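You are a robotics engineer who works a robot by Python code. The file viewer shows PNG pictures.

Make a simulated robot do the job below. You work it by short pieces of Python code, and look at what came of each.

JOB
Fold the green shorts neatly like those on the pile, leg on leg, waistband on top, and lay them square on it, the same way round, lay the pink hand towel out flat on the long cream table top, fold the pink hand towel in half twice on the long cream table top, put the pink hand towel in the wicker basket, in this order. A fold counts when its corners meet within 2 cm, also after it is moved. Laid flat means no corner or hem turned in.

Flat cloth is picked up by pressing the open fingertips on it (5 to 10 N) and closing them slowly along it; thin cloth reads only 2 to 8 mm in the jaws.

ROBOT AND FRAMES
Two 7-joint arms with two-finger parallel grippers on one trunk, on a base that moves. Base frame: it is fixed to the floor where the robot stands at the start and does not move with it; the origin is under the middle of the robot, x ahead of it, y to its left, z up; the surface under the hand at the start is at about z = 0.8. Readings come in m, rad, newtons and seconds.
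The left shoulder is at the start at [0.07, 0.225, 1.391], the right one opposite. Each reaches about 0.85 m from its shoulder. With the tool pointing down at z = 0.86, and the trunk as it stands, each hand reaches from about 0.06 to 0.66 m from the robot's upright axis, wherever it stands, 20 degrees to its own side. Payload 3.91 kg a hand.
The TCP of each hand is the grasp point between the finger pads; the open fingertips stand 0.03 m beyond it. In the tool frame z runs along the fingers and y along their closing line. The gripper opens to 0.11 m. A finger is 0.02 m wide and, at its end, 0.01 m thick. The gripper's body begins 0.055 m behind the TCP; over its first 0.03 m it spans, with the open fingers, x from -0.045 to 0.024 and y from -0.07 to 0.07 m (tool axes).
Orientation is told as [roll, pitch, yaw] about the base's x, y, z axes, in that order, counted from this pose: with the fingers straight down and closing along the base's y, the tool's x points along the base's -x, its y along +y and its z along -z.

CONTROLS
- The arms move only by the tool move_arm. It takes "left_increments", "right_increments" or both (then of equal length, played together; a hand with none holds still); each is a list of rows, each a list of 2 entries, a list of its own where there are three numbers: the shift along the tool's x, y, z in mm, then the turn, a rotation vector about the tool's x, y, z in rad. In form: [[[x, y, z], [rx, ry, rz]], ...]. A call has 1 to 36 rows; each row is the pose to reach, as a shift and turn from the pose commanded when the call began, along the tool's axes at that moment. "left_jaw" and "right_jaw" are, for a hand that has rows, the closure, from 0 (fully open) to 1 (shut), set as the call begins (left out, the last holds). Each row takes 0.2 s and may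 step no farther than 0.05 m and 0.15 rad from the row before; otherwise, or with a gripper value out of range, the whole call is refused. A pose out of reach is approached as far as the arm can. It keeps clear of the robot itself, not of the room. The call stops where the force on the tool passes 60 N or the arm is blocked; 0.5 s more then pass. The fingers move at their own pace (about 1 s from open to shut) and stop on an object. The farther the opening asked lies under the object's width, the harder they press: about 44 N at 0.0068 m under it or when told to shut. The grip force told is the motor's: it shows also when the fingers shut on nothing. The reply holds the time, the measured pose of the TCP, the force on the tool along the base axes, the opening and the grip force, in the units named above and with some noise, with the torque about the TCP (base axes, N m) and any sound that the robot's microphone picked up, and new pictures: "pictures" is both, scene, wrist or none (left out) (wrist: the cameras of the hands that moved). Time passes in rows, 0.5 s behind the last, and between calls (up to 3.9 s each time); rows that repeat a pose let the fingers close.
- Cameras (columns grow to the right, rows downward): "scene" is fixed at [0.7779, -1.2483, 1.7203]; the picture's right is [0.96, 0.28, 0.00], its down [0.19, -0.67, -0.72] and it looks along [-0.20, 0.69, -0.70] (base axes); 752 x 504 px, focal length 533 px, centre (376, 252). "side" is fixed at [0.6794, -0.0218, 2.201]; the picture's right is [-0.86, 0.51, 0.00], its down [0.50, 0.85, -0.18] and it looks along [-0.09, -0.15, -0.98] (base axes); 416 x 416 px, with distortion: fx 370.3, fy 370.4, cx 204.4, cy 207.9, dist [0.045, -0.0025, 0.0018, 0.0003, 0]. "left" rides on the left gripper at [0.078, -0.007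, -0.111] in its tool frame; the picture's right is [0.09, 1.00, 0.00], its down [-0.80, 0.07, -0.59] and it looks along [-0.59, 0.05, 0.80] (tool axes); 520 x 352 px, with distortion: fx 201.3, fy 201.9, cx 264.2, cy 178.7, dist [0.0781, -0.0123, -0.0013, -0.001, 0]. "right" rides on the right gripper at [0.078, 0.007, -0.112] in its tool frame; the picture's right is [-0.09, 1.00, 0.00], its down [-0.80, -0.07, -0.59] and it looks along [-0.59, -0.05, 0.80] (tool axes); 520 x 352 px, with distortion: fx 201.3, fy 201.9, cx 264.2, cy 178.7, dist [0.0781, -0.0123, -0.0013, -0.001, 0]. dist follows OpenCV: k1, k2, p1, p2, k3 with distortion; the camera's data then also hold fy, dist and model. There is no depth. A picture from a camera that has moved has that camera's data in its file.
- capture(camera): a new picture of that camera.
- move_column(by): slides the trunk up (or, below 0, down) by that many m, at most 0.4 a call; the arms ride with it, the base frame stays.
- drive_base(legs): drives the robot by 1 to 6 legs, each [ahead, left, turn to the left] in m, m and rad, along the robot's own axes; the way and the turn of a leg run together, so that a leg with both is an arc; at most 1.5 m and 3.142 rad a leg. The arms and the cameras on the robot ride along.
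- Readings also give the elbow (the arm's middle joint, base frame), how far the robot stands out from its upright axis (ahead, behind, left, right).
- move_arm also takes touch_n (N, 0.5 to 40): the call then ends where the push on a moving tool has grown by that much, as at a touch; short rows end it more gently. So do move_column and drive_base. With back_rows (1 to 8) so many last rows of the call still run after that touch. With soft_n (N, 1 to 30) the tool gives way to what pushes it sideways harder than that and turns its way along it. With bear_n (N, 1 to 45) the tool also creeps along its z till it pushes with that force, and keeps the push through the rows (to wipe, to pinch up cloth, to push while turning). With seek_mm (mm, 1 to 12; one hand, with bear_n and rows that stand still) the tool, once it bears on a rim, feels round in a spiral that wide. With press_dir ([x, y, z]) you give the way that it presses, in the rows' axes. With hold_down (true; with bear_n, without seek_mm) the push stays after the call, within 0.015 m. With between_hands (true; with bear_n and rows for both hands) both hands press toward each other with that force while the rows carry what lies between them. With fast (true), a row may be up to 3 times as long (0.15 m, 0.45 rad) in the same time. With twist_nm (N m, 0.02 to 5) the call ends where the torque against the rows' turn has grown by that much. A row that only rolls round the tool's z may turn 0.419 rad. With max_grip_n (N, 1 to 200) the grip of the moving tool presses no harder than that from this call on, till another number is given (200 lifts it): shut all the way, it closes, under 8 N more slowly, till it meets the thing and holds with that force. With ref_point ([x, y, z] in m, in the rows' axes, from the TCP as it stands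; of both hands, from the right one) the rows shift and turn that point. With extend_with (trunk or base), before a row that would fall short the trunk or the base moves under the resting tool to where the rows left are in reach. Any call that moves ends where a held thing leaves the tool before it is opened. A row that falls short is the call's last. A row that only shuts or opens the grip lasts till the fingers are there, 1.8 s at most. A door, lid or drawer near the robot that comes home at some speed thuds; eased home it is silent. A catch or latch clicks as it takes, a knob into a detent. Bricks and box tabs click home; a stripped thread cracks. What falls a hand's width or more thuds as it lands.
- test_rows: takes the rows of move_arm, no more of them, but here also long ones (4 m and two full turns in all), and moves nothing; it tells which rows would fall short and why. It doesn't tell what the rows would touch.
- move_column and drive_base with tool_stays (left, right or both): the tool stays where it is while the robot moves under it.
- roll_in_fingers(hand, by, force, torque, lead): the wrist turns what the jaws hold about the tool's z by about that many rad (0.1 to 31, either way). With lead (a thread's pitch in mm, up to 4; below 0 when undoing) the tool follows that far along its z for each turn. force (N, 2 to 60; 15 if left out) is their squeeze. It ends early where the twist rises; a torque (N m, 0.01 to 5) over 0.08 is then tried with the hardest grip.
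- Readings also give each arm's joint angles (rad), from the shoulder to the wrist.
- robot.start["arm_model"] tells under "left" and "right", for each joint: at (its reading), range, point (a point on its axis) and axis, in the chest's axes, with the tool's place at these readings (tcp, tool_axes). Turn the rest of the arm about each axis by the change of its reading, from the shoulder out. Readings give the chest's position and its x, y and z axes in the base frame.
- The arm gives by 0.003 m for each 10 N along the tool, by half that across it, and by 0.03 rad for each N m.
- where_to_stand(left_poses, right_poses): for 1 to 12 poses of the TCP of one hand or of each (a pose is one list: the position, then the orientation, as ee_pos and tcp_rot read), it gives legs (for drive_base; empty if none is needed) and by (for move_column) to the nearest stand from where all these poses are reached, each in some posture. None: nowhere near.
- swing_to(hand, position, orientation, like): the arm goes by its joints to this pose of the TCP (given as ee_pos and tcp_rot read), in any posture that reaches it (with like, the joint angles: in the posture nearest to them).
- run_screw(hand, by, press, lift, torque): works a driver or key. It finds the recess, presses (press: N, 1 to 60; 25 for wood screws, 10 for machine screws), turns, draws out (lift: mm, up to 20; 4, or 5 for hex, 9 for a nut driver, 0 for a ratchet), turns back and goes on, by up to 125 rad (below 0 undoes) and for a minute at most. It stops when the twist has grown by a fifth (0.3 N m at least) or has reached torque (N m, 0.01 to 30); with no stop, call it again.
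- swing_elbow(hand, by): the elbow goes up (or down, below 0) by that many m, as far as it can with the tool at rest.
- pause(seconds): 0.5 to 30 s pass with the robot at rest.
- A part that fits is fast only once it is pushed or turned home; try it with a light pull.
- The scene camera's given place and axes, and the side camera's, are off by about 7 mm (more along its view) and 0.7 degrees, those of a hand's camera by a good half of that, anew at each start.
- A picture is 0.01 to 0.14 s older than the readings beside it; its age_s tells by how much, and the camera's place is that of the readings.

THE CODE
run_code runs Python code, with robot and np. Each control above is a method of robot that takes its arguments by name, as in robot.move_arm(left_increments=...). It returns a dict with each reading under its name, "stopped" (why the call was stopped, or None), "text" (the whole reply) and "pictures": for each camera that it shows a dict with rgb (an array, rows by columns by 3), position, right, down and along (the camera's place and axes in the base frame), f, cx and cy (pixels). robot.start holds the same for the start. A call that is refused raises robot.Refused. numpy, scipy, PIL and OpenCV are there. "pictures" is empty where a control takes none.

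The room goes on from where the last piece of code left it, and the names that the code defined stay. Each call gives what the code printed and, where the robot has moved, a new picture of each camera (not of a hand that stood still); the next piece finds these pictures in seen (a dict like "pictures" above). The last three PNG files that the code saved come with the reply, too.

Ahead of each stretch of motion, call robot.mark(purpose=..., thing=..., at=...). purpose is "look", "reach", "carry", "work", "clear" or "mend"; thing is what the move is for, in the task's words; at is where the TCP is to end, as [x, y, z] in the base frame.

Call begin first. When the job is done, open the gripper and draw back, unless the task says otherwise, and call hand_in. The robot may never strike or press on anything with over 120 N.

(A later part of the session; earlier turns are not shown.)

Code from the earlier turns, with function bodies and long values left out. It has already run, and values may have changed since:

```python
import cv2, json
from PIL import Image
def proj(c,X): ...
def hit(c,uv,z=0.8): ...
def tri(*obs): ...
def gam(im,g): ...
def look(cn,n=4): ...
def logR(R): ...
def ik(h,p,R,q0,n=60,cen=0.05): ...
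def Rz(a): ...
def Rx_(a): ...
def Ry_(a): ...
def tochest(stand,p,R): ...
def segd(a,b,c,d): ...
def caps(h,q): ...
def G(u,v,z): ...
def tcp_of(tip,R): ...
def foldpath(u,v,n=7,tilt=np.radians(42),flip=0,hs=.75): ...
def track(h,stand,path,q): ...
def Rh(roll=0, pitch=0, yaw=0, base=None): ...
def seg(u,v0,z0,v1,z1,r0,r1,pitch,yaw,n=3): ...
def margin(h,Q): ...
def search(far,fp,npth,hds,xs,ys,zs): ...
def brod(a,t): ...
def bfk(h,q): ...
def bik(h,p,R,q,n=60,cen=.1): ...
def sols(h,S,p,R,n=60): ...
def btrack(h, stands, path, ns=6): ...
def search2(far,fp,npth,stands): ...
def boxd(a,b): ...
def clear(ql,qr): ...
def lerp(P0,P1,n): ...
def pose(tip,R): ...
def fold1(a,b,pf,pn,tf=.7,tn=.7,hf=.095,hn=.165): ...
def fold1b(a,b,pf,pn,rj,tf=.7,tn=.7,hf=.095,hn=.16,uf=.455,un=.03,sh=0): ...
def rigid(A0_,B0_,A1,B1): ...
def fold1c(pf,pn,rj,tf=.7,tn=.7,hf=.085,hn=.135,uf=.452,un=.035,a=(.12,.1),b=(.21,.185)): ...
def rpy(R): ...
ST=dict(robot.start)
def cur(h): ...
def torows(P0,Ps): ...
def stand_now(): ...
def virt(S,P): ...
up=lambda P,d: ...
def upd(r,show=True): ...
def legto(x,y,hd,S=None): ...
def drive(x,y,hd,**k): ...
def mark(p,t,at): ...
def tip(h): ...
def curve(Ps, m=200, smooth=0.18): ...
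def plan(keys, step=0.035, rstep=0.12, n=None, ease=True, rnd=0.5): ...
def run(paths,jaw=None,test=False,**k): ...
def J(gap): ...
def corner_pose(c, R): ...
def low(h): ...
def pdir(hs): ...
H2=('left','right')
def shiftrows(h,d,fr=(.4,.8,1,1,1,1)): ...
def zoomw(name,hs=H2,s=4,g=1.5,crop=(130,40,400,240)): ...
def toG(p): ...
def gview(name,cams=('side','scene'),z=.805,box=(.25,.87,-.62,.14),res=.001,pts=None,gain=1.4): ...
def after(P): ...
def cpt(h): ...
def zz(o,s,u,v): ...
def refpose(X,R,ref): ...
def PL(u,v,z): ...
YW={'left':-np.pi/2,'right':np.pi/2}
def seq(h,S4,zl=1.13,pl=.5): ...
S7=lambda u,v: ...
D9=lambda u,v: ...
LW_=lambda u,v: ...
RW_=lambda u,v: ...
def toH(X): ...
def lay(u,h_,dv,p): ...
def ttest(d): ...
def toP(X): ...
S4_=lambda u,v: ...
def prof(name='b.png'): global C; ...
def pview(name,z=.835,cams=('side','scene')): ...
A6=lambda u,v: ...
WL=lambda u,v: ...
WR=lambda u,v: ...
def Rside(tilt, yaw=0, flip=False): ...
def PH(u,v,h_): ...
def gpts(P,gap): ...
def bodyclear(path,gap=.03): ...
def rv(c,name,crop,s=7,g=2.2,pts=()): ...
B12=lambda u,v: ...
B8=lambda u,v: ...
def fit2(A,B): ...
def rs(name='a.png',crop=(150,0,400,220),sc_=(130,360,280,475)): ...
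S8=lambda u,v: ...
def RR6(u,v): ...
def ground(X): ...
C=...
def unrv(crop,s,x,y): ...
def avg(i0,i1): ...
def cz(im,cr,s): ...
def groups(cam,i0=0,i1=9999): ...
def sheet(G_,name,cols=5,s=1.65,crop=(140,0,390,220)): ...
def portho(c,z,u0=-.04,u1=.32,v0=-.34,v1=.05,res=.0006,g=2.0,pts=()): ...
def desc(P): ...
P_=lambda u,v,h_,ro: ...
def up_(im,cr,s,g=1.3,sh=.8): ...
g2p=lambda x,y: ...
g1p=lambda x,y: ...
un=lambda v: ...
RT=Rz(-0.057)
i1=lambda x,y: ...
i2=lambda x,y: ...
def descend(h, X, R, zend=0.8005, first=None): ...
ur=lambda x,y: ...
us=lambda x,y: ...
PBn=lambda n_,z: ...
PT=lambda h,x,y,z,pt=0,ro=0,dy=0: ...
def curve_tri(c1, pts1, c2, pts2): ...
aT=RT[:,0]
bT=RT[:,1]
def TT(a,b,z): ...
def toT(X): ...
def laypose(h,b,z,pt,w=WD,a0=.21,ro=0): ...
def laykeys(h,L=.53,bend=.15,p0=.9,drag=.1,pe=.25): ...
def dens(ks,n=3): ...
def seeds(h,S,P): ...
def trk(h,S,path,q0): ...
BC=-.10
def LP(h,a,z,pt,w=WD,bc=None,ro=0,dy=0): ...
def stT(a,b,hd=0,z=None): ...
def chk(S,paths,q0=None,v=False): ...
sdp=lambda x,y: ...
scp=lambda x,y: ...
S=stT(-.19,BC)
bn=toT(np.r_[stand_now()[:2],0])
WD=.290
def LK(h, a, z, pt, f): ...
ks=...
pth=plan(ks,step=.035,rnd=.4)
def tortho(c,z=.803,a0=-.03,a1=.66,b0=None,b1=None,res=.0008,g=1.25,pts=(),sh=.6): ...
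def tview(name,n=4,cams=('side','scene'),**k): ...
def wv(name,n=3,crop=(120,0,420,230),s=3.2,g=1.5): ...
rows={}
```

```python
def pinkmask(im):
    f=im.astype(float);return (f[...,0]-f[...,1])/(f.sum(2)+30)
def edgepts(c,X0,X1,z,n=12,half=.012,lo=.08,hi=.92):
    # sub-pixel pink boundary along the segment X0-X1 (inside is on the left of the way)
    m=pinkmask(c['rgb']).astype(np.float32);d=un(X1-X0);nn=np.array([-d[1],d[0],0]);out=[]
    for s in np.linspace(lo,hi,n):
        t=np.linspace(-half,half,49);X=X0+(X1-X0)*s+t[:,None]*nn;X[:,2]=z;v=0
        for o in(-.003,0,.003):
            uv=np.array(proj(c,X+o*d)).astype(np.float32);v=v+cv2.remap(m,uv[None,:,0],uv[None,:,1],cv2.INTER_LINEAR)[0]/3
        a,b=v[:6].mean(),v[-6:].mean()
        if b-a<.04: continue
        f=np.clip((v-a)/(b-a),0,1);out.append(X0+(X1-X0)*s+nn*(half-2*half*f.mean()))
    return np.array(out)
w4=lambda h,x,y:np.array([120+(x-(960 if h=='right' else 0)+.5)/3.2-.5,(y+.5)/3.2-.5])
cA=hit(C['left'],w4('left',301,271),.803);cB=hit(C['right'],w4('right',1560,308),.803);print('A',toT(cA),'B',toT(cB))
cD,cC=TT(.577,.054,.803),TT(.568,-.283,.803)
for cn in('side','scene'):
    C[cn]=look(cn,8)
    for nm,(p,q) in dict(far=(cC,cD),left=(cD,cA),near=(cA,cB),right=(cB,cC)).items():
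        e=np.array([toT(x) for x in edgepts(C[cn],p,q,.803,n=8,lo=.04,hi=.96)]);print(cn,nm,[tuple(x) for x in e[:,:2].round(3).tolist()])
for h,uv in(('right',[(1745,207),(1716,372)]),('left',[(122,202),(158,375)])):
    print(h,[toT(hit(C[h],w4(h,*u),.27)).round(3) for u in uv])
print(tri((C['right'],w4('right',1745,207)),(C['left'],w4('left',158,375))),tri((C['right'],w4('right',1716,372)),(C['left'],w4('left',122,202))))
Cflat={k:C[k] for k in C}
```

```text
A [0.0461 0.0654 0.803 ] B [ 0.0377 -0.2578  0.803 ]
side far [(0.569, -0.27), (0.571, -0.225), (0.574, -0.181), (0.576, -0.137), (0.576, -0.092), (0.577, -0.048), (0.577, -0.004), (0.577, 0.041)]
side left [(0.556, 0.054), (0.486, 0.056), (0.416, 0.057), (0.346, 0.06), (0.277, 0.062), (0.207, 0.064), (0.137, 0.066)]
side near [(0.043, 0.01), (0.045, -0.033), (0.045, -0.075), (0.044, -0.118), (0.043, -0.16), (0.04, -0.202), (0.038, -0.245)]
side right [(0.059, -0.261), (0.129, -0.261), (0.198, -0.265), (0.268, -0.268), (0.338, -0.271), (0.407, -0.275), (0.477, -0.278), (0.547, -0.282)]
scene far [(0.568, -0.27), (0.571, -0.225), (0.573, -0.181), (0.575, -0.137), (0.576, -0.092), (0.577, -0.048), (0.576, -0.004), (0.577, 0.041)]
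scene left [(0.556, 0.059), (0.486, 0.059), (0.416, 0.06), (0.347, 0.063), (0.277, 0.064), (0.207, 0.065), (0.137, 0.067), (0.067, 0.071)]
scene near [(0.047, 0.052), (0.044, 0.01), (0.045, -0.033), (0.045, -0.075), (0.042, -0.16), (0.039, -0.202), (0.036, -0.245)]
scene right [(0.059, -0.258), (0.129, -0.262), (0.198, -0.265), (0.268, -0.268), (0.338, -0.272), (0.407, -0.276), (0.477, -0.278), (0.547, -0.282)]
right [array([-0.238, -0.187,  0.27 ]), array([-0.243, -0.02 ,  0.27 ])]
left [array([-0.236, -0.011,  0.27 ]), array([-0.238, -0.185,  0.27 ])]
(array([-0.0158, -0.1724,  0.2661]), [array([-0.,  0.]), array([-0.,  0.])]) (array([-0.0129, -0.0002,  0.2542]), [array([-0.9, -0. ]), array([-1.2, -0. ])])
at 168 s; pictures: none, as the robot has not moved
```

```python
def VP(h,a,b,z,pt=0,dy=0,ro=0,base=None): return pose(TT(a,b,z),Rh(ro,pt,YW[h]+dy,RT if base is None else base))
G1={'left':(.577-.017,.0365),'right':(.569-.017,-.2645)}
S=stT(-.075,-.108)
pv={h:dens([VP(h,.22,G1[h][1],.90),VP(h,.5,G1[h][1],.885),VP(h,*G1[h],.835),VP(h,*G1[h],.80),VP(h,.33,G1[h][1],.98),VP(h,.20,G1[h][1],.96)]) for h in H2}
print(chk(S,pv))
mark('reach','pink hand towel',VP('left',*G1['left'],.803)[0])
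r=drive(*S[:3])
pth=plan({h:[VP(h,G1[h][0]-.06,G1[h][1],.885),VP(h,*G1[h],.84)] for h in H2},step=.04,ease=True)
for h in H2: pth[h]=pth[h][:-1]+[VP(h,*G1[h],z) for z in(.835,.819,.809,.8035,.8008)]
print(len(pth['left']),ttest(pth))
```

```text
({'left': 1.107, 'right': 1.111}, array([-0.077,  0.076]), {'left': 0.04, 'right': 0.04})
t 170.1 stopped: None base [0.1544, -0.1056, -0.059] chest z 1.3367
  left [0.455, 0.0172, 0.9301] [0.0, -0.002, -1.627] F [-0.9, 0.0, -0.5] gap 0.0599 0.1 q [1.475, 0.712, -2.059, 2.222, -1.155, -0.387, 1.45]
  right [0.4202, -0.2715, 0.9275] [0.0, -0.002, 1.513] F [1.2, -1.8, -1.9] gap 0.0595 0.1 q [1.436, 0.75, -2.058, 2.265, -1.166, -0.442, 1.445]
16 left hand would fall short: row 14, 15, 16 (row 14: joint 3 at its end (1 is at the shoulder); short by 0.009 m and 0.0 rad; another posture of the arm reaches the last pose; with extend_with the robot looks for a place from which the rows are in reach)
at 170 s; pictures: scene, right, left, side
```

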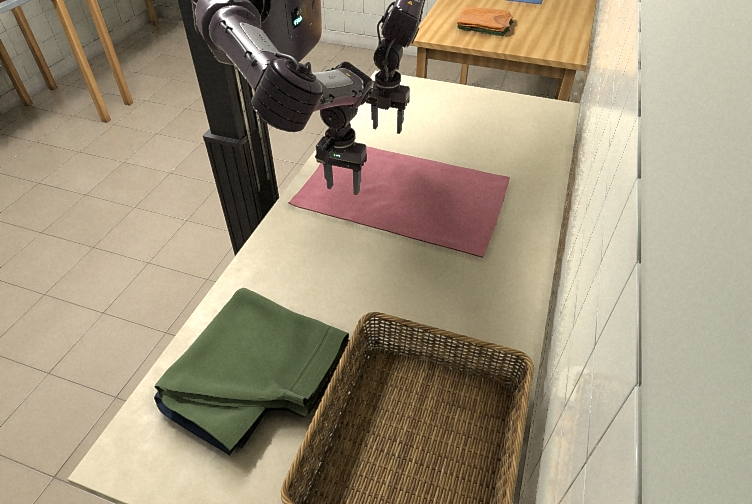

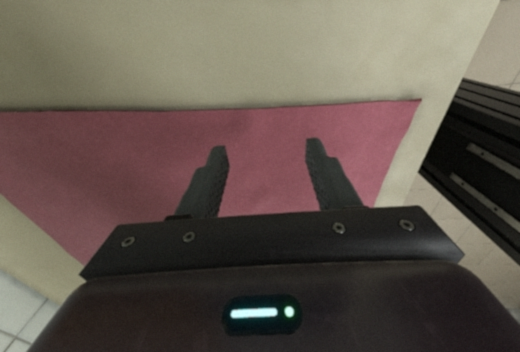

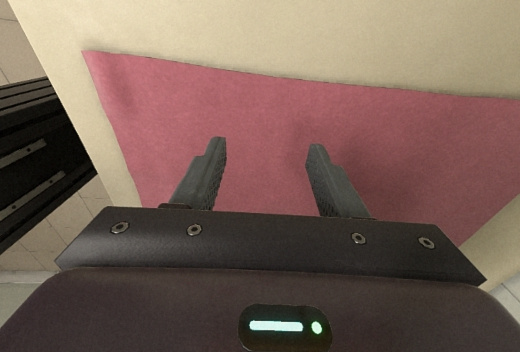

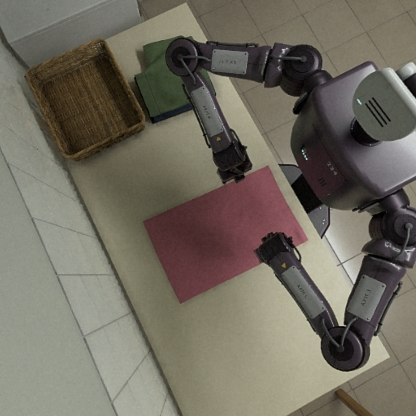

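```python
bn=toT(np.r_[stand_now()[:2],0]);print(bn)
for da,dz in[(0,-.06),(.04,0),(.06,0),(0,-.12)]:
    S=list(stand_now());S[0]+=da*aT[0];S[1]+=da*aT[1];S[3]+=dz
    d={h:[virt(S,P) for P in [VP(h,G1[h][0]-.06,G1[h][1],.885),VP(h,*G1[h],.835),VP(h,*G1[h],.795),VP(h,G1[h][0]+.015,G1[h][1],.795)]] for h in H2}
    print(da,dz,ttest(d))
    print([np.round(ik(h,*tochest(S,*VP(h,*G1[h],.80)),ST[h+'_joint angles'])[0],2) for h in H2])
```

```text
[-0.0736 -0.11    0.    ]
0 -0.06 every row is in reach
[array([ 1.35, -0.08, -2.45,  0.36, -0.94,  0.66,  0.77]), array([ 1.33, -0.04, -2.21,  0.34, -1.08,  0.48,  0.58])]
0.04 0 every row is in reach
[array([ 1.24,  0.02, -2.13,  0.46, -1.  ,  0.32,  0.63]), array([ 1.25,  0.09, -2.07,  0.57, -1.01,  0.25,  0.63])]
0.06 0 every row is in reach
[array([ 1.28,  0.14, -2.08,  0.71, -0.99,  0.2 ,  0.7 ]), array([ 1.28,  0.2 , -2.04,  0.78, -1.  ,  0.15,  0.69])]
0 -0.12 every row is in reach
[array([ 1.47,  0.03, -2.13,  0.52, -1.18,  0.42,  0.6 ]), array([ 1.48,  0.11, -2.06,  0.63, -1.19,  0.35,  0.61])]
at 170 s; pictures: scene, side
```

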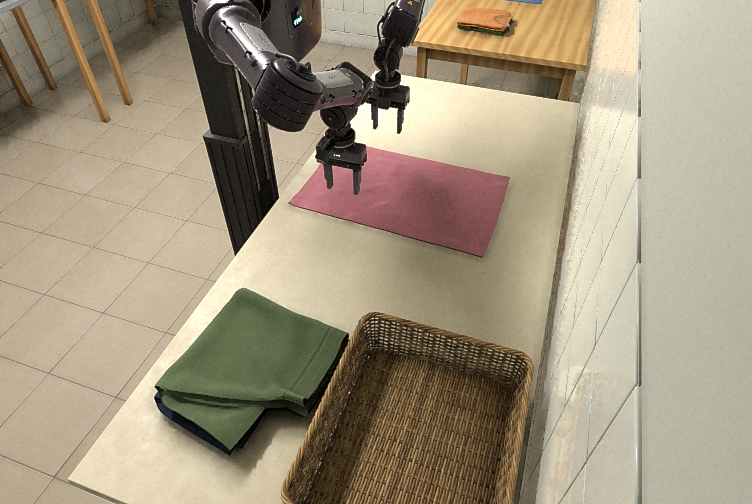

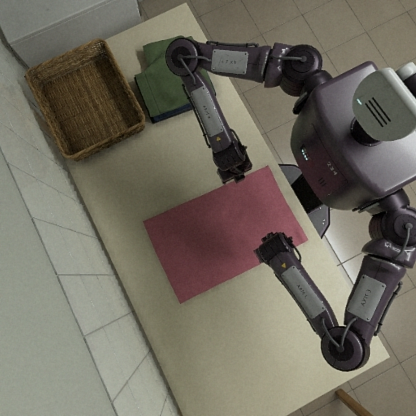

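```python
S=stT(-.024,-.110)
r=drive(*S[:3])
pth=plan({h:[VP(h,G1[h][0]-.05,G1[h][1],.885),VP(h,*G1[h],.84)] for h in H2},step=.04,ease=True)
for h in H2: pth[h]=pth[h][:-1]+[VP(h,*G1[h],z) for z in(.835,.819,.809,.8035,.8008)]
t=ttest(pth);print(t)
if t.startswith('every') and not ST['stopped']:
    r=run(pth,jaw={h:J(.046) for h in H2})
    print([toT(tip(h)) for h in H2])
    wv('k5.png',crop=(170,60,370,220),s=4.5)
```

```text
t 171.7 stopped: None base [0.2057, -0.1113, -0.059] chest z 1.3367
  left [0.5038, 0.0152, 0.9302] [0.0, -0.002, -1.623] F [-0.1, -0.2, 0.7] gap 0.0599 0.1 q [1.475, 0.712, -2.059, 2.224, -1.157, -0.389, 1.452]
  right [0.4705, -0.2733, 0.9275] [-0.002, -0.002, 1.517] F [2.1, -1.7, -1.2] gap 0.0595 0.1 q [1.436, 0.749, -2.056, 2.265, -1.166, -0.442, 1.445]
every row is in reach
t 174.7 stopped: None base [0.2055, -0.1114, -0.059] chest z 1.3371
  left [0.7954, 0.0037, 0.8336] [0.0, -0.002, -1.623] F [0.0, 0.1, 4.4] gap 0.0458 0.0 q [1.299, 0.154, -2.075, 0.73, -0.993, 0.197, 0.712]
  right [0.7701, -0.2958, 0.834] [0.0, -0.002, 1.517] F [3.0, -1.4, 7.1] gap 0.0455 0.0 q [1.306, 0.204, -2.056, 0.808, -0.991, 0.159, 0.712]
  >> ["left joints allow a turn about the tool's z of: [4.014, -5.061]", "right joints allow a turn about the tool's z of: [5.061, -4.014]"]
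[array([0.5602, 0.0356, 0.8036]), array([ 0.552 , -0.2647,  0.804 ])]
at 175 s; pictures: scene, right, left, side, k5.png
```

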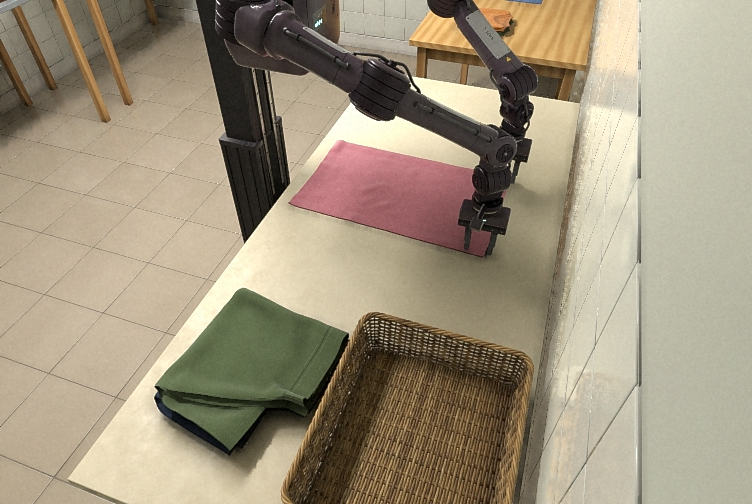

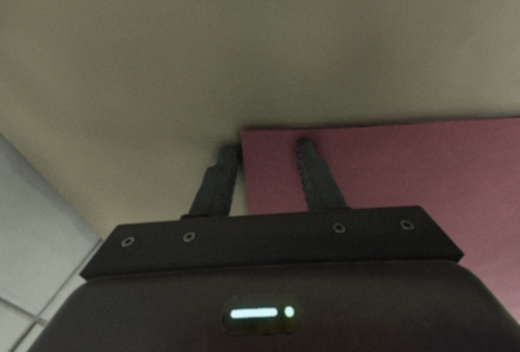

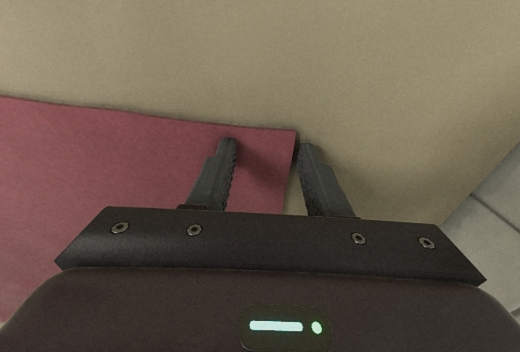

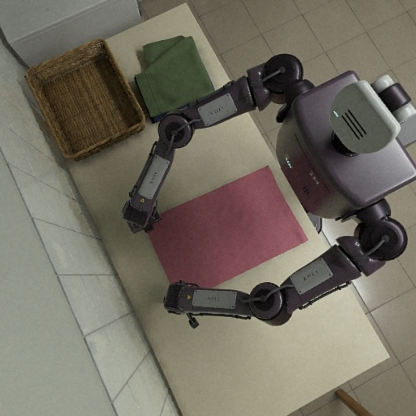

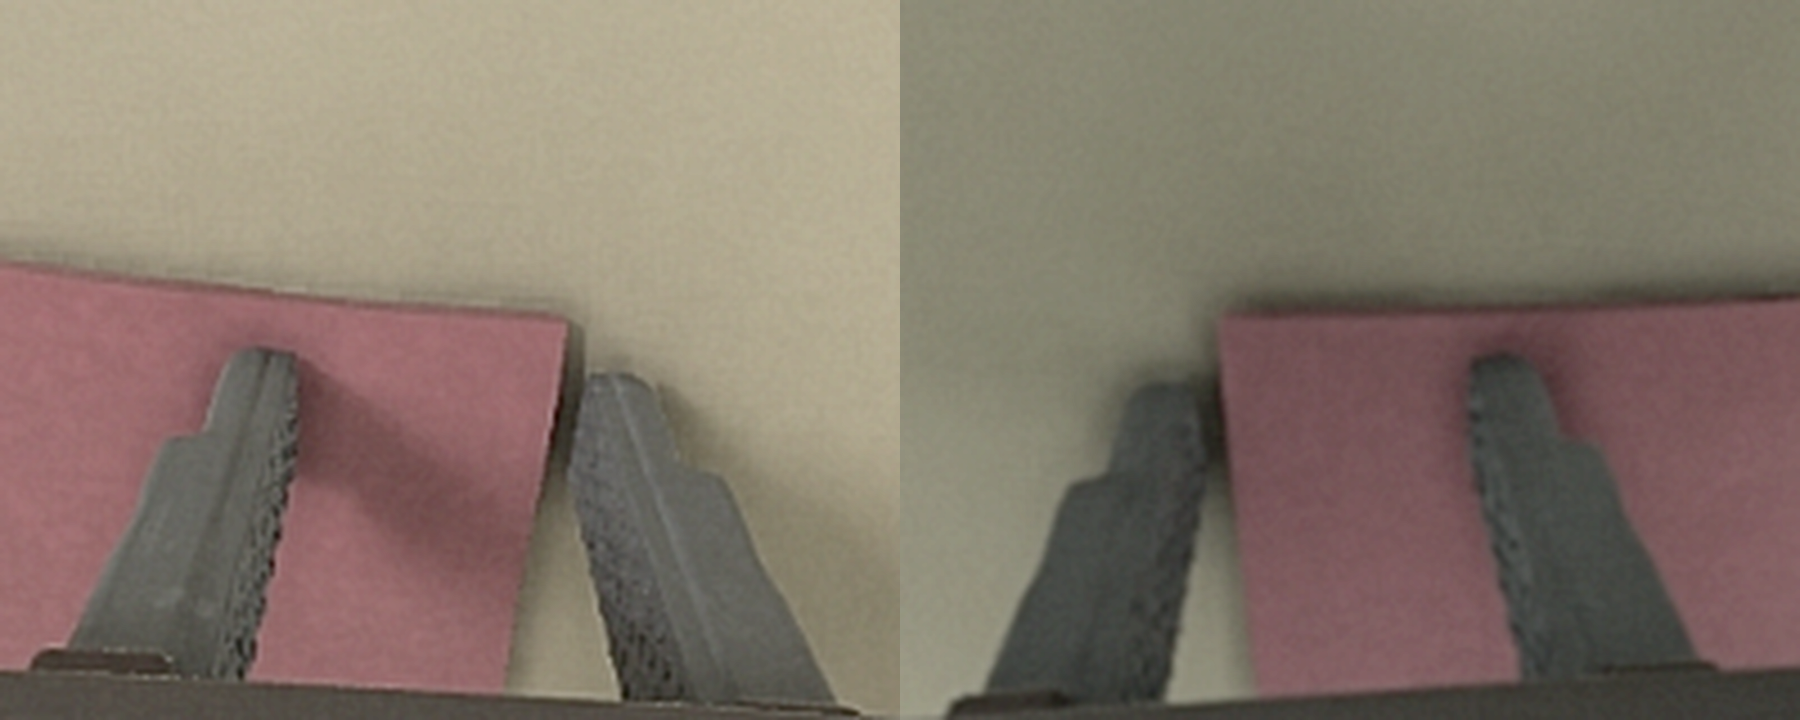

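```python
mark('reach','pink hand towel',cur('left')[0]-aT*.018)
r=run({h:shiftrows(h,-aT*.018,fr=(.05,.35,.7,1,1,1)) for h in H2},jaw={h:1 for h in H2},bear_n=7)
print([toT(tip(h)) for h in H2])
wv('k6.png',crop=(170,60,370,220),s=4.5)
```

```text
t 177.3 stopped: None base [0.2056, -0.1114, -0.059] chest z 1.3369
  left [0.7788, 0.0049, 0.8332] [0.002, -0.003, -1.628] F [3.7, -0.7, 6.3] gap 0.0041 44.2 q [1.311, 0.227, -2.047, 0.876, -0.986, 0.122, 0.749]
  right [0.7534, -0.2941, 0.8337] [0.0, 0.0, 1.513] F [3.2, -1.6, 8.5] gap 0.0041 44.0 q [1.312, 0.267, -2.033, 0.934, -0.991, 0.093, 0.754]
  >> ["left joints allow a turn about the tool's z of: [4.014, -5.061]", "right joints allow a turn about the tool's z of: [5.061, -4.014]"]
[array([0.5436, 0.0358, 0.8032]), array([ 0.5352, -0.264 ,  0.8037])]
at 177 s; pictures: scene, right, left, side, k6.png
```

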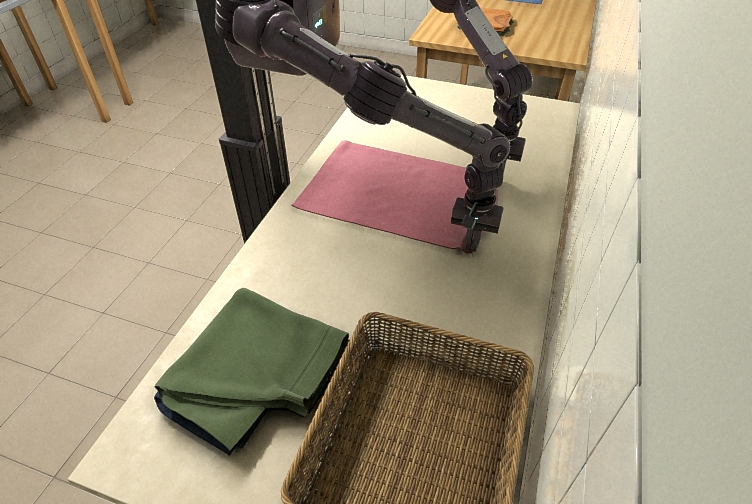

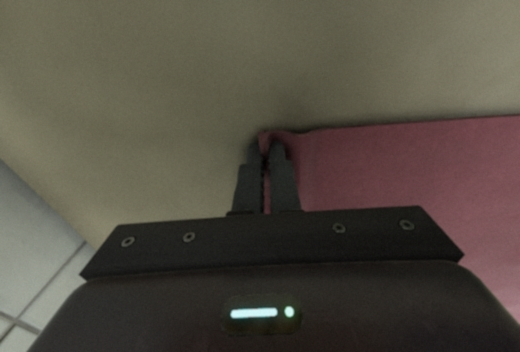

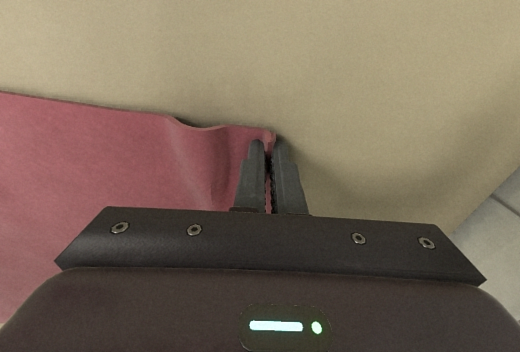

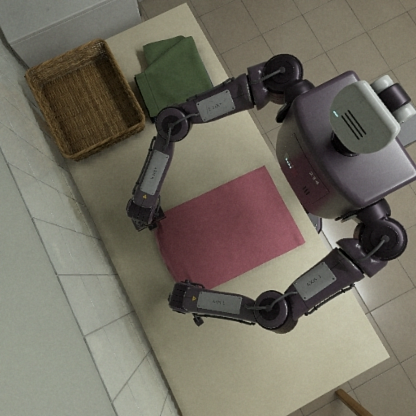

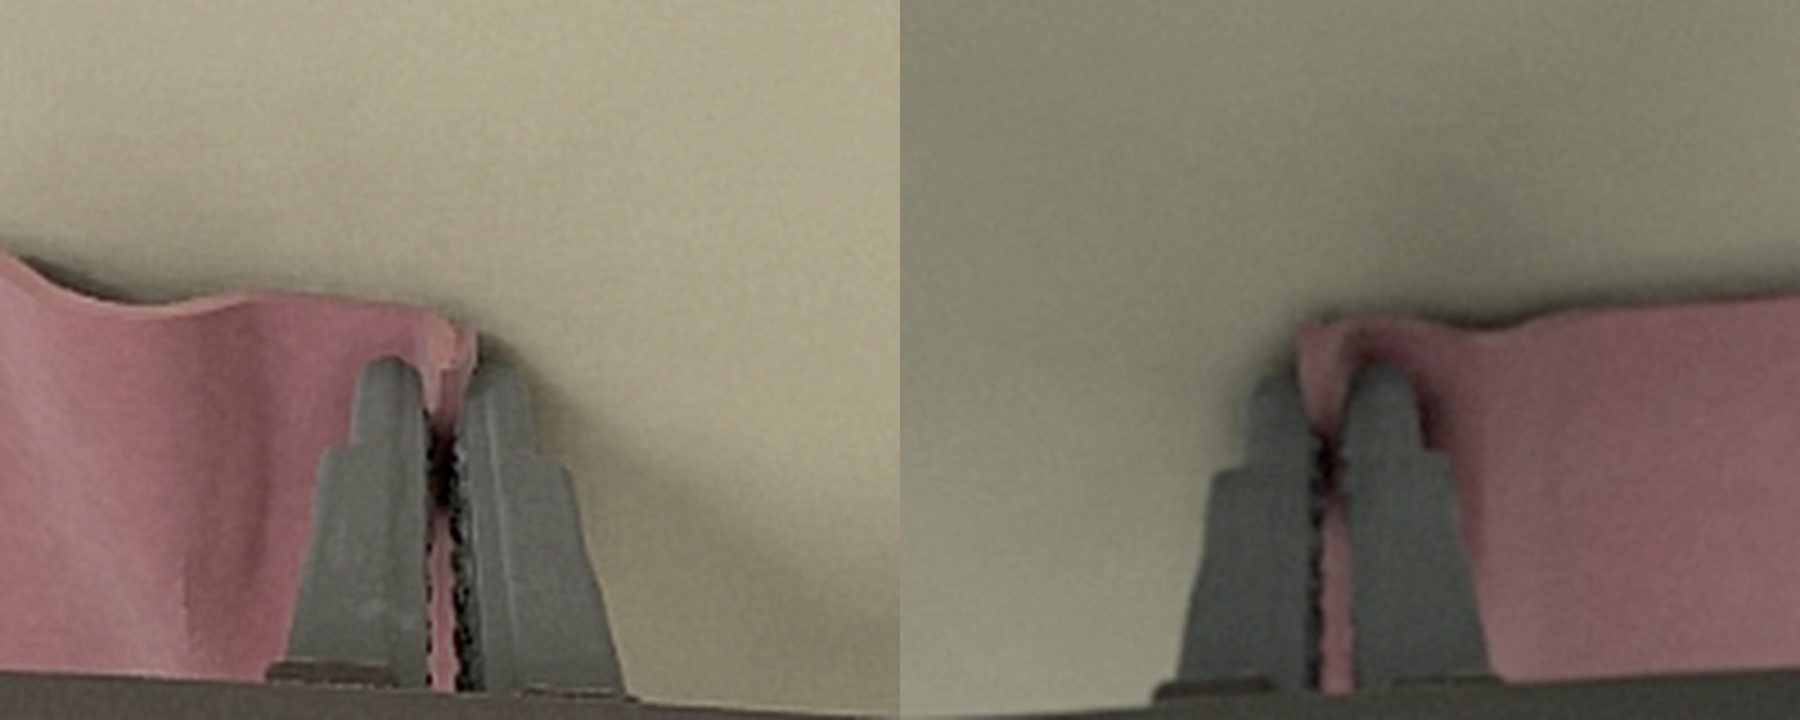

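```python
for cn in('side','scene'):
    C[cn]=look(cn,5)
    p,q=TT(.06,.0654,.803),TT(.05,-.258,.803)
    for nm,(p_,q_) in dict(near=(p,q),left=(TT(.25,.062,.803),p),right=(q,TT(.25,-.268,.803))).items():
        e=np.array([toT(x) for x in edgepts(C[cn],p_,q_,.803,n=5,lo=.05,hi=.95,half=.018)]);print(cn,nm,[tuple(x) for x in e[:,:2].round(3).tolist()])
```

```text
side near [(0.059, 0.049), (0.055, -0.023), (0.054, -0.096), (0.052, -0.169), (0.049, -0.242)]
side left [(0.241, 0.066), (0.198, 0.067), (0.155, 0.069), (0.112, 0.07), (0.07, 0.07)]
side right [(0.06, -0.263), (0.105, -0.266), (0.15, -0.268), (0.195, -0.27), (0.24, -0.271)]
scene near [(0.061, 0.049), (0.055, -0.023), (0.055, -0.096), (0.052, -0.169), (0.049, -0.242)]
scene left [(0.241, 0.067), (0.198, 0.068), (0.155, 0.07), (0.112, 0.071), (0.07, 0.074)]
scene right [(0.06, -0.263), (0.105, -0.267), (0.15, -0.269), (0.195, -0.27), (0.24, -0.271)]
at 177 s; pictures: none, as the robot has not moved
```

```python
g0={h:toT(tip(h)) for h in H2};g1={'left':np.array([.095,.054]),'right':np.array([.083,-.246])}
def F1(h,s,hh_,pt):
    p=g0[h][:2]*(1-s)+g1[h]*s;return VP(h,p[0],p[1],.803+hh_,pt)
ph1={h:[F1(h,.05,.045,.05),F1(h,.15,.125,.15),F1(h,.245,.16,.25)] for h in H2}
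ds=.51;dab=np.mean([g1[h]-g0[h][:2] for h in H2],0)*ds;bn=toT(np.r_[stand_now()[:2],0]);S=stT(bn[0]+dab[0],bn[1]+dab[1]);print(dab)
ph3={h:[F1(h,.87,.10,.45),F1(h,.955,.05,.55),F1(h,.985,.032,.6)] for h in H2}
print(ttest({h:ph1[h]+[virt(S,P) for P in ph3[h]+[F1(h,1.02,.012,.6),F1(h,1.12,.09,.45)]] for h in H2}))
```

```text
[-0.2297  0.0092]
every row is in reach
at 177 s; pictures: scene, side
```

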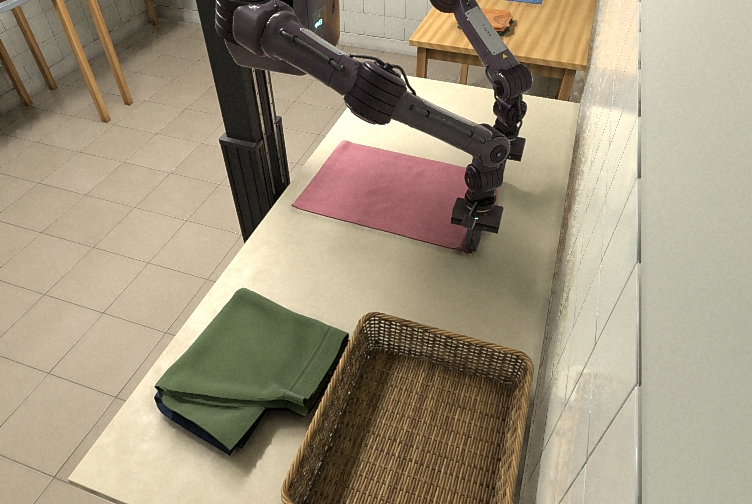

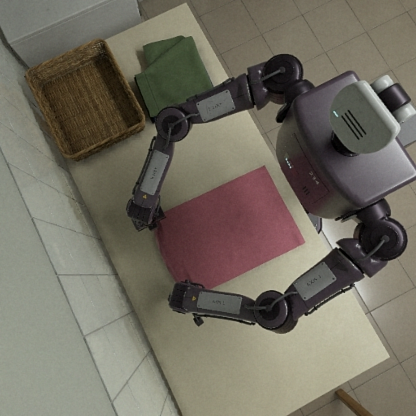

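```python
mark('work','pink hand towel',ph3['left'][-1][0])
r=run(plan(ph1,step=.03))
if not ST['stopped'] and min(ST[h+'_finger_gap'] for h in H2)>.002:
    r=drive(*S[:3])
    if not ST['stopped']:
        r=run(plan(ph3,step=.028))
print([toT(tip(h)) for h in H2])
wv('k7.png',crop=(130,20,410,220),s=3.4)
tview('k8.png',a0=-.02,a1=.40,res=.0006,b0=-.33,b1=.13)
```

```text
t 179.9 stopped: None base [0.2056, -0.1114, -0.059] chest z 1.3357
  left [0.6597, 0.0157, 0.9898] [0.25, 0.005, -1.628] F [0.6, -0.7, -0.5] gap 0.0041 43.6 q [1.613, 0.735, -1.925, 2.004, -1.18, -0.347, 1.229]
  right [0.6329, -0.2837, 0.9886] [-0.25, 0.002, 1.517] F [2.2, -0.3, -0.4] gap 0.0041 44.1 q [1.6, 0.745, -1.918, 2.035, -1.187, -0.367, 1.243]
  >> ["left joints allow a turn about the tool's z of: [4.363, -1.92]", "right joints allow a turn about the tool's z of: [1.745, -4.363]"]
t 182.3 stopped: None base [-0.0269, -0.0878, -0.056] chest z 1.3357
  left [0.4261, 0.0397, 0.9894] [0.25, 0.005, -1.628] F [-0.5, -0.2, -0.6] gap 0.0041 43.9 q [1.611, 0.737, -1.927, 2.002, -1.178, -0.347, 1.225]
  right [0.4001, -0.2602, 0.9887] [-0.251, 0.002, 1.52] F [0.6, -0.9, -1.5] gap 0.0041 44.3 q [1.599, 0.744, -1.918, 2.033, -1.185, -0.367, 1.241]
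t 184.6 stopped: None base [-0.0268, -0.0879, -0.056] chest z 1.3357
  left [0.322, 0.0487, 0.8599] [0.595, -0.002, -1.63] F [-0.9, -0.1, 2.3] gap 0.0041 43.7 q [1.335, 0.703, -2.482, 2.112, -0.075, -1.138, 0.712]
  right [0.2933, -0.2499, 0.8592] [-0.597, 0.0, 1.511] F [0.7, -1.7, 0.4] gap 0.0041 43.9 q [1.374, 0.579, -2.513, 2.117, -0.251, -1.182, 0.984]
  >> ["left joints allow a turn about the tool's z of: [4.014, -4.887]", "right joints allow a turn about the tool's z of: [4.887, -4.189]"]
[array([0.1018, 0.0535, 0.8351]), array([ 0.0902, -0.2462,  0.8344])]
at 185 s; pictures: scene, right, left, side, k7.png, k8.png
```

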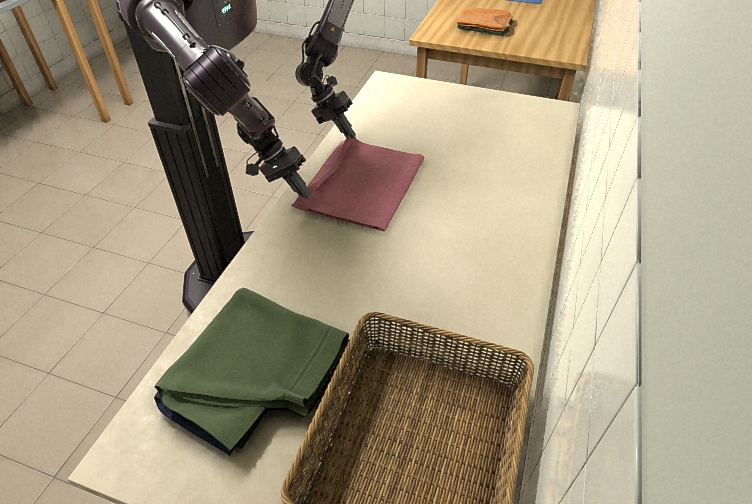

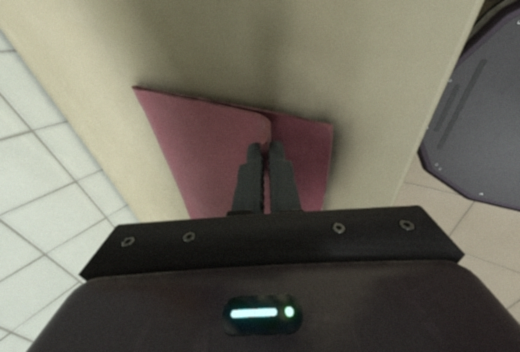

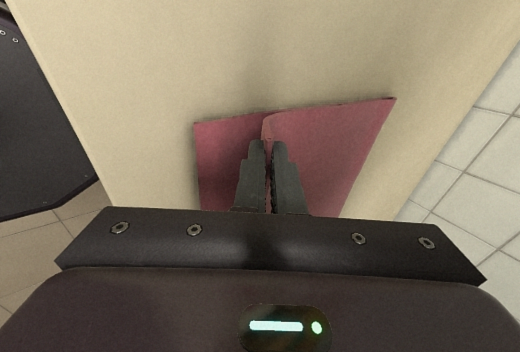

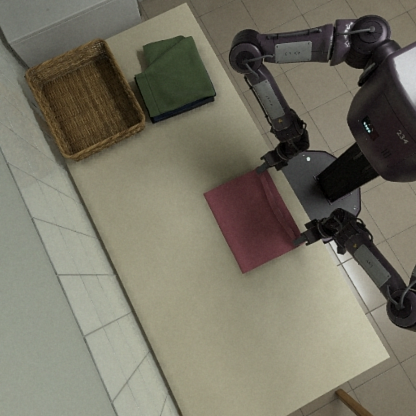

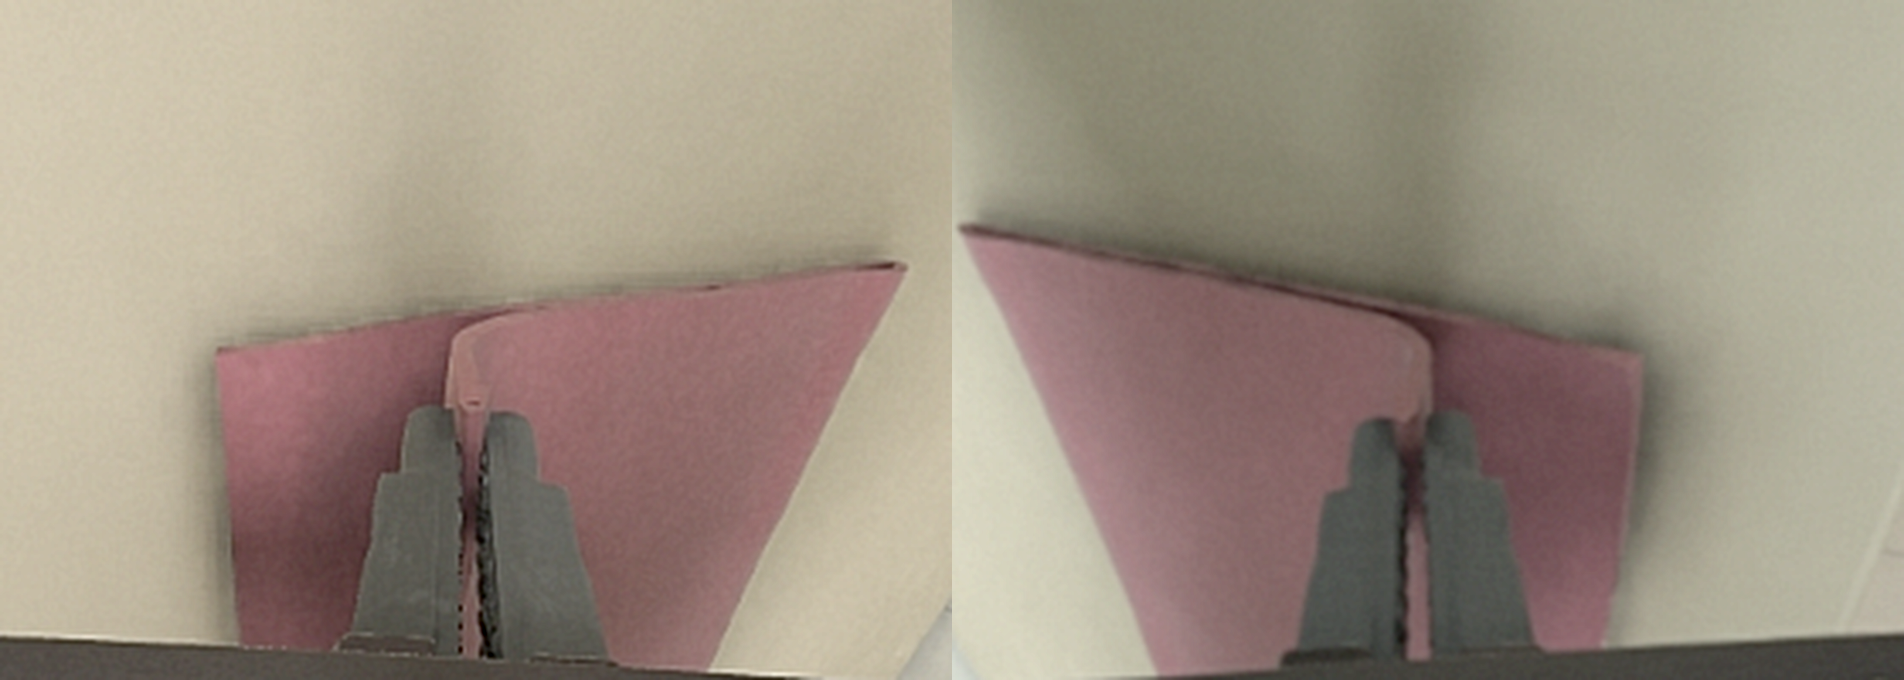

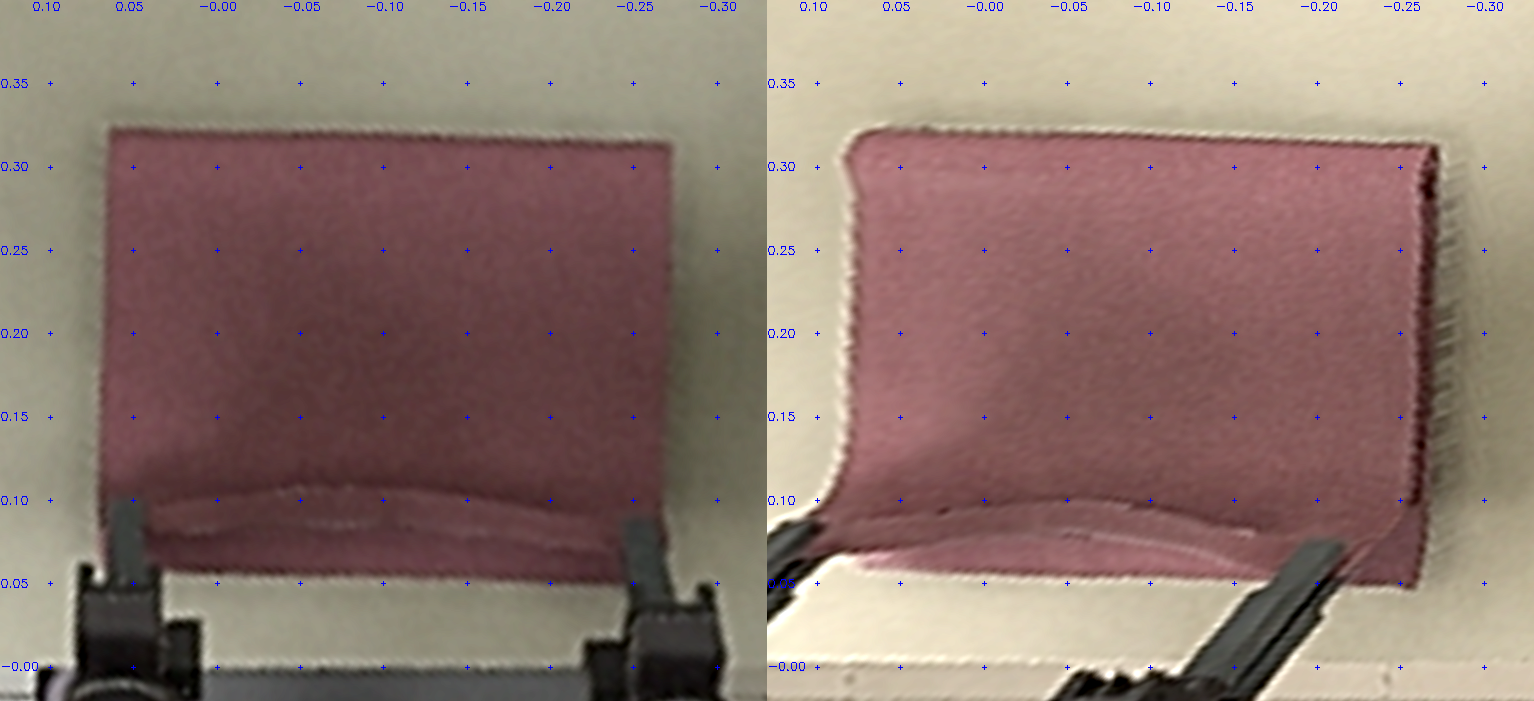

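```python
for h in H2:C[h]=look(h,6)
w7=lambda h,x,y:np.array([130+(x-(952 if h=='right' else 0)+.5)/3.4-.5,20+(y+.5)/3.4-.5])
for z in(.803,.806,.81):
    print(z,'A',toT(hit(C['left'],w7('left',217,350),z)).round(4),'apexL',toT(hit(C['left'],w7('left',907,266),z)).round(4),'B',toT(hit(C['right'],w7('right',1643,355),z)).round(4),'apexR',toT(hit(C['right'],w7('right',960,228),z)).round(4))
for cn in('side','scene'):
    e=np.array([toT(x) for x in edgepts(C[cn],TT(.314,-.272,.809),TT(.323,.065,.809),.809,n=6,lo=.06,hi=.9)]);print(cn,[tuple(x) for x in e[:,:2].round(4).tolist()])
    e=np.array([toT(x) for x in edgepts(C[cn],TT(.06,.07,.803),TT(.048,-.262,.803),.803,n=6,lo=.15,hi=.85,half=.009)]);print(cn,[tuple(x) for x in e[:,:2].round(4).tolist()])
Image.fromarray(up_(C['scene']['rgb'],(285,180,400,240),14,1.3,.3)).save('k9.png')
```

```text
0.803 A [0.0607 0.0694 0.803 ] apexL [0.3388 0.0602 0.803 ] B [ 0.0518 -0.2634  0.803 ] apexR [ 0.3194 -0.2719  0.803 ]
0.806 A [0.0599 0.0706 0.806 ] apexL [0.3319 0.0616 0.806 ] B [ 0.0509 -0.2647  0.806 ] apexR [ 0.3128 -0.273   0.806 ]
0.81 A [0.0587 0.0723 0.81  ] apexL [0.3227 0.0635 0.81  ] B [ 0.0497 -0.2664  0.81  ] apexR [ 0.3041 -0.2744  0.81  ]
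side [(0.315, -0.2518), (0.3164, -0.1952), (0.3189, -0.1386), (0.3207, -0.082), (0.3215, -0.0253), (0.3225, 0.0313)]
side [(0.0573, 0.0202), (0.0562, -0.0263), (0.0549, -0.0728), (0.0538, -0.1193), (0.052, -0.1657), (0.0504, -0.2122)]
scene [(0.3162, -0.2518), (0.3177, -0.1952), (0.3195, -0.1386), (0.3219, -0.082), (0.3221, -0.0254), (0.3242, 0.0312)]
scene [(0.0569, 0.0202), (0.055, -0.0262), (0.0541, -0.0727), (0.0534, -0.1192), (0.0521, -0.1657), (0.0509, -0.2122)]
at 185 s; pictures: k9.png
```

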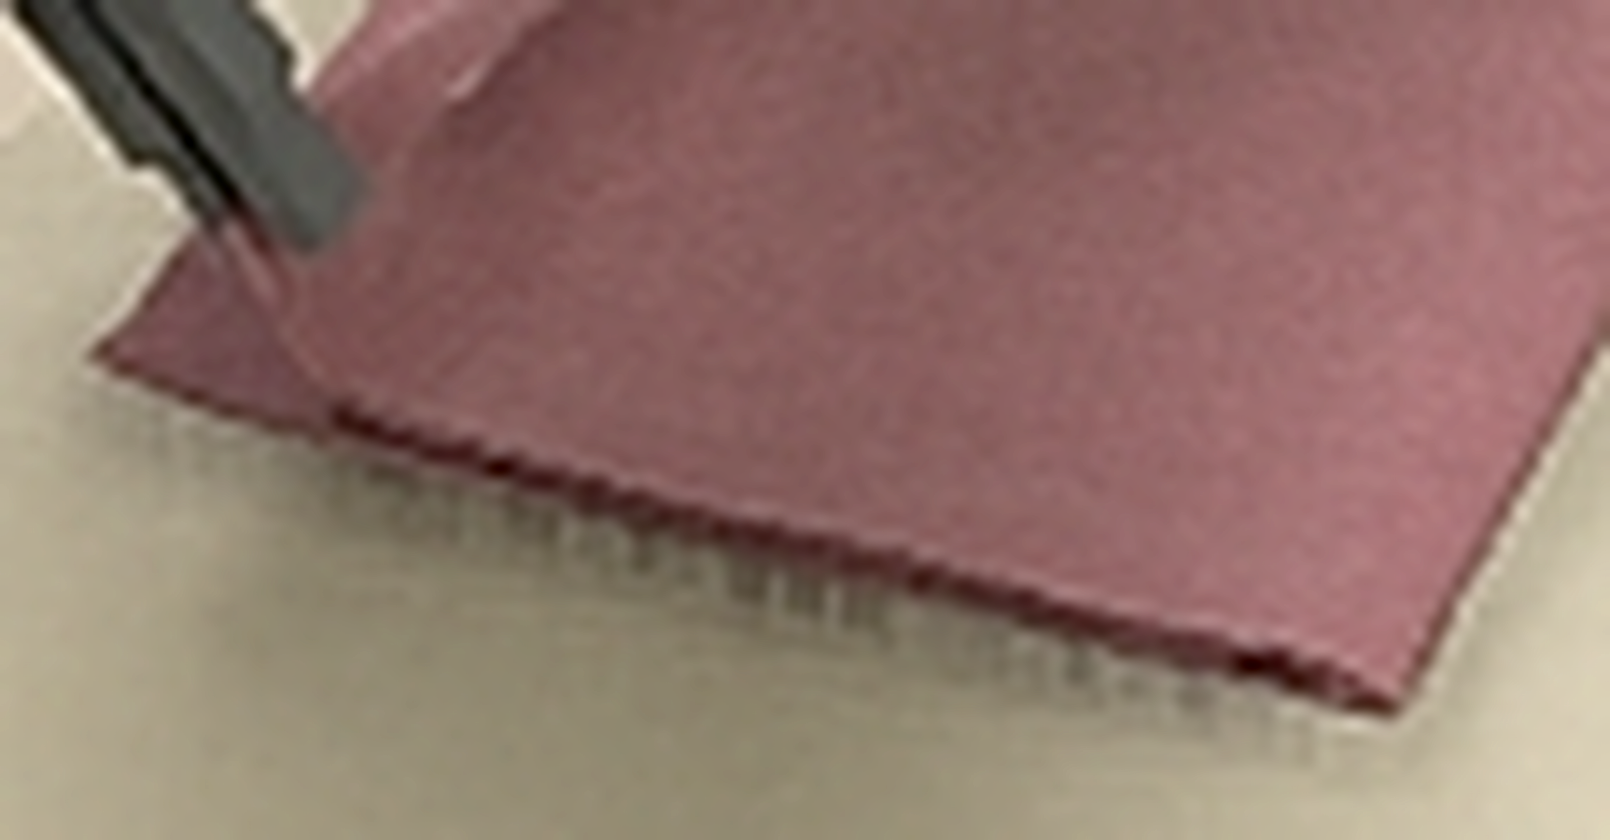

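```python
mark('work','pink hand towel',cur('left')[0]-aT*.006)
r=run({h:shiftrows(h,-aT*.0065-[0,0,.003],fr=(.6,1)) for h in H2})
rows={}
for h in H2:
    p,R=cur(h);z=R[:,2];t=toT(tip(h))
    rows[h]=[(p,R),(p+[0,0,.001],R),(p-z*.004+[0,0,.001],R),(p-z*.016-aT*.003,R),(p-z*.034-aT*.005,R),VP(h,t[0]-.034,t[1],t[2]+.05,.53),VP(h,t[0]-.032,t[1],t[2]+.068,.43),VP(h,t[0]-.026,t[1],t[2]+.076,.36)]
mark('clear','pink hand towel',rows['left'][-1][0])
r=run(rows,jaw={h:J(.06) for h in H2})
wv('l1.png',n=5,crop=(130,20,410,220),s=3.4)
tview('l2.png',a0=-.02,a1=.40,res=.0006,b0=-.33,b1=.13)
```

```text
t 185.6 stopped: None base [-0.0268, -0.0879, -0.056] chest z 1.3357
  left [0.3152, 0.0492, 0.8571] [0.6, 0.002, -1.63] F [-0.7, -1.0, 1.4] gap 0.0041 43.7 q [1.339, 0.677, -2.519, 2.112, -0.033, -1.157, 0.71]
  right [0.2867, -0.2495, 0.8567] [-0.597, 0.0, 1.511] F [1.4, -1.5, 0.0] gap 0.0041 44.1 q [1.37, 0.564, -2.536, 2.119, -0.229, -1.194, 0.986]
  >> ["left joints allow a turn about the tool's z of: [4.014, -4.887]", "right joints allow a turn about the tool's z of: [4.887, -4.189]"]
t 188.9 stopped: None base [-0.0267, -0.0879, -0.056] chest z 1.3353
  left [0.2965, 0.0505, 0.9356] [0.354, -0.002, -1.628] F [-1.4, -0.3, 1.2] gap 0.0599 0.1 q [0.867, 0.927, -1.497, 2.304, -1.311, -0.981, 1.21]
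  right [0.267, -0.249, 0.9358] [-0.365, -0.003, 1.511] F [0.1, -0.5, -1.5] gap 0.0603 0.0 q [0.71, 0.873, -1.361, 2.313, -1.443, -1.066, 1.278]
  >> ["left joints allow a turn about the tool's z of: [4.538, -1.92]", "right joints allow a turn about the tool's z of: [1.745, -4.712]"]
at 189 s; pictures: scene, right, left, side, l1.png, l2.png
```

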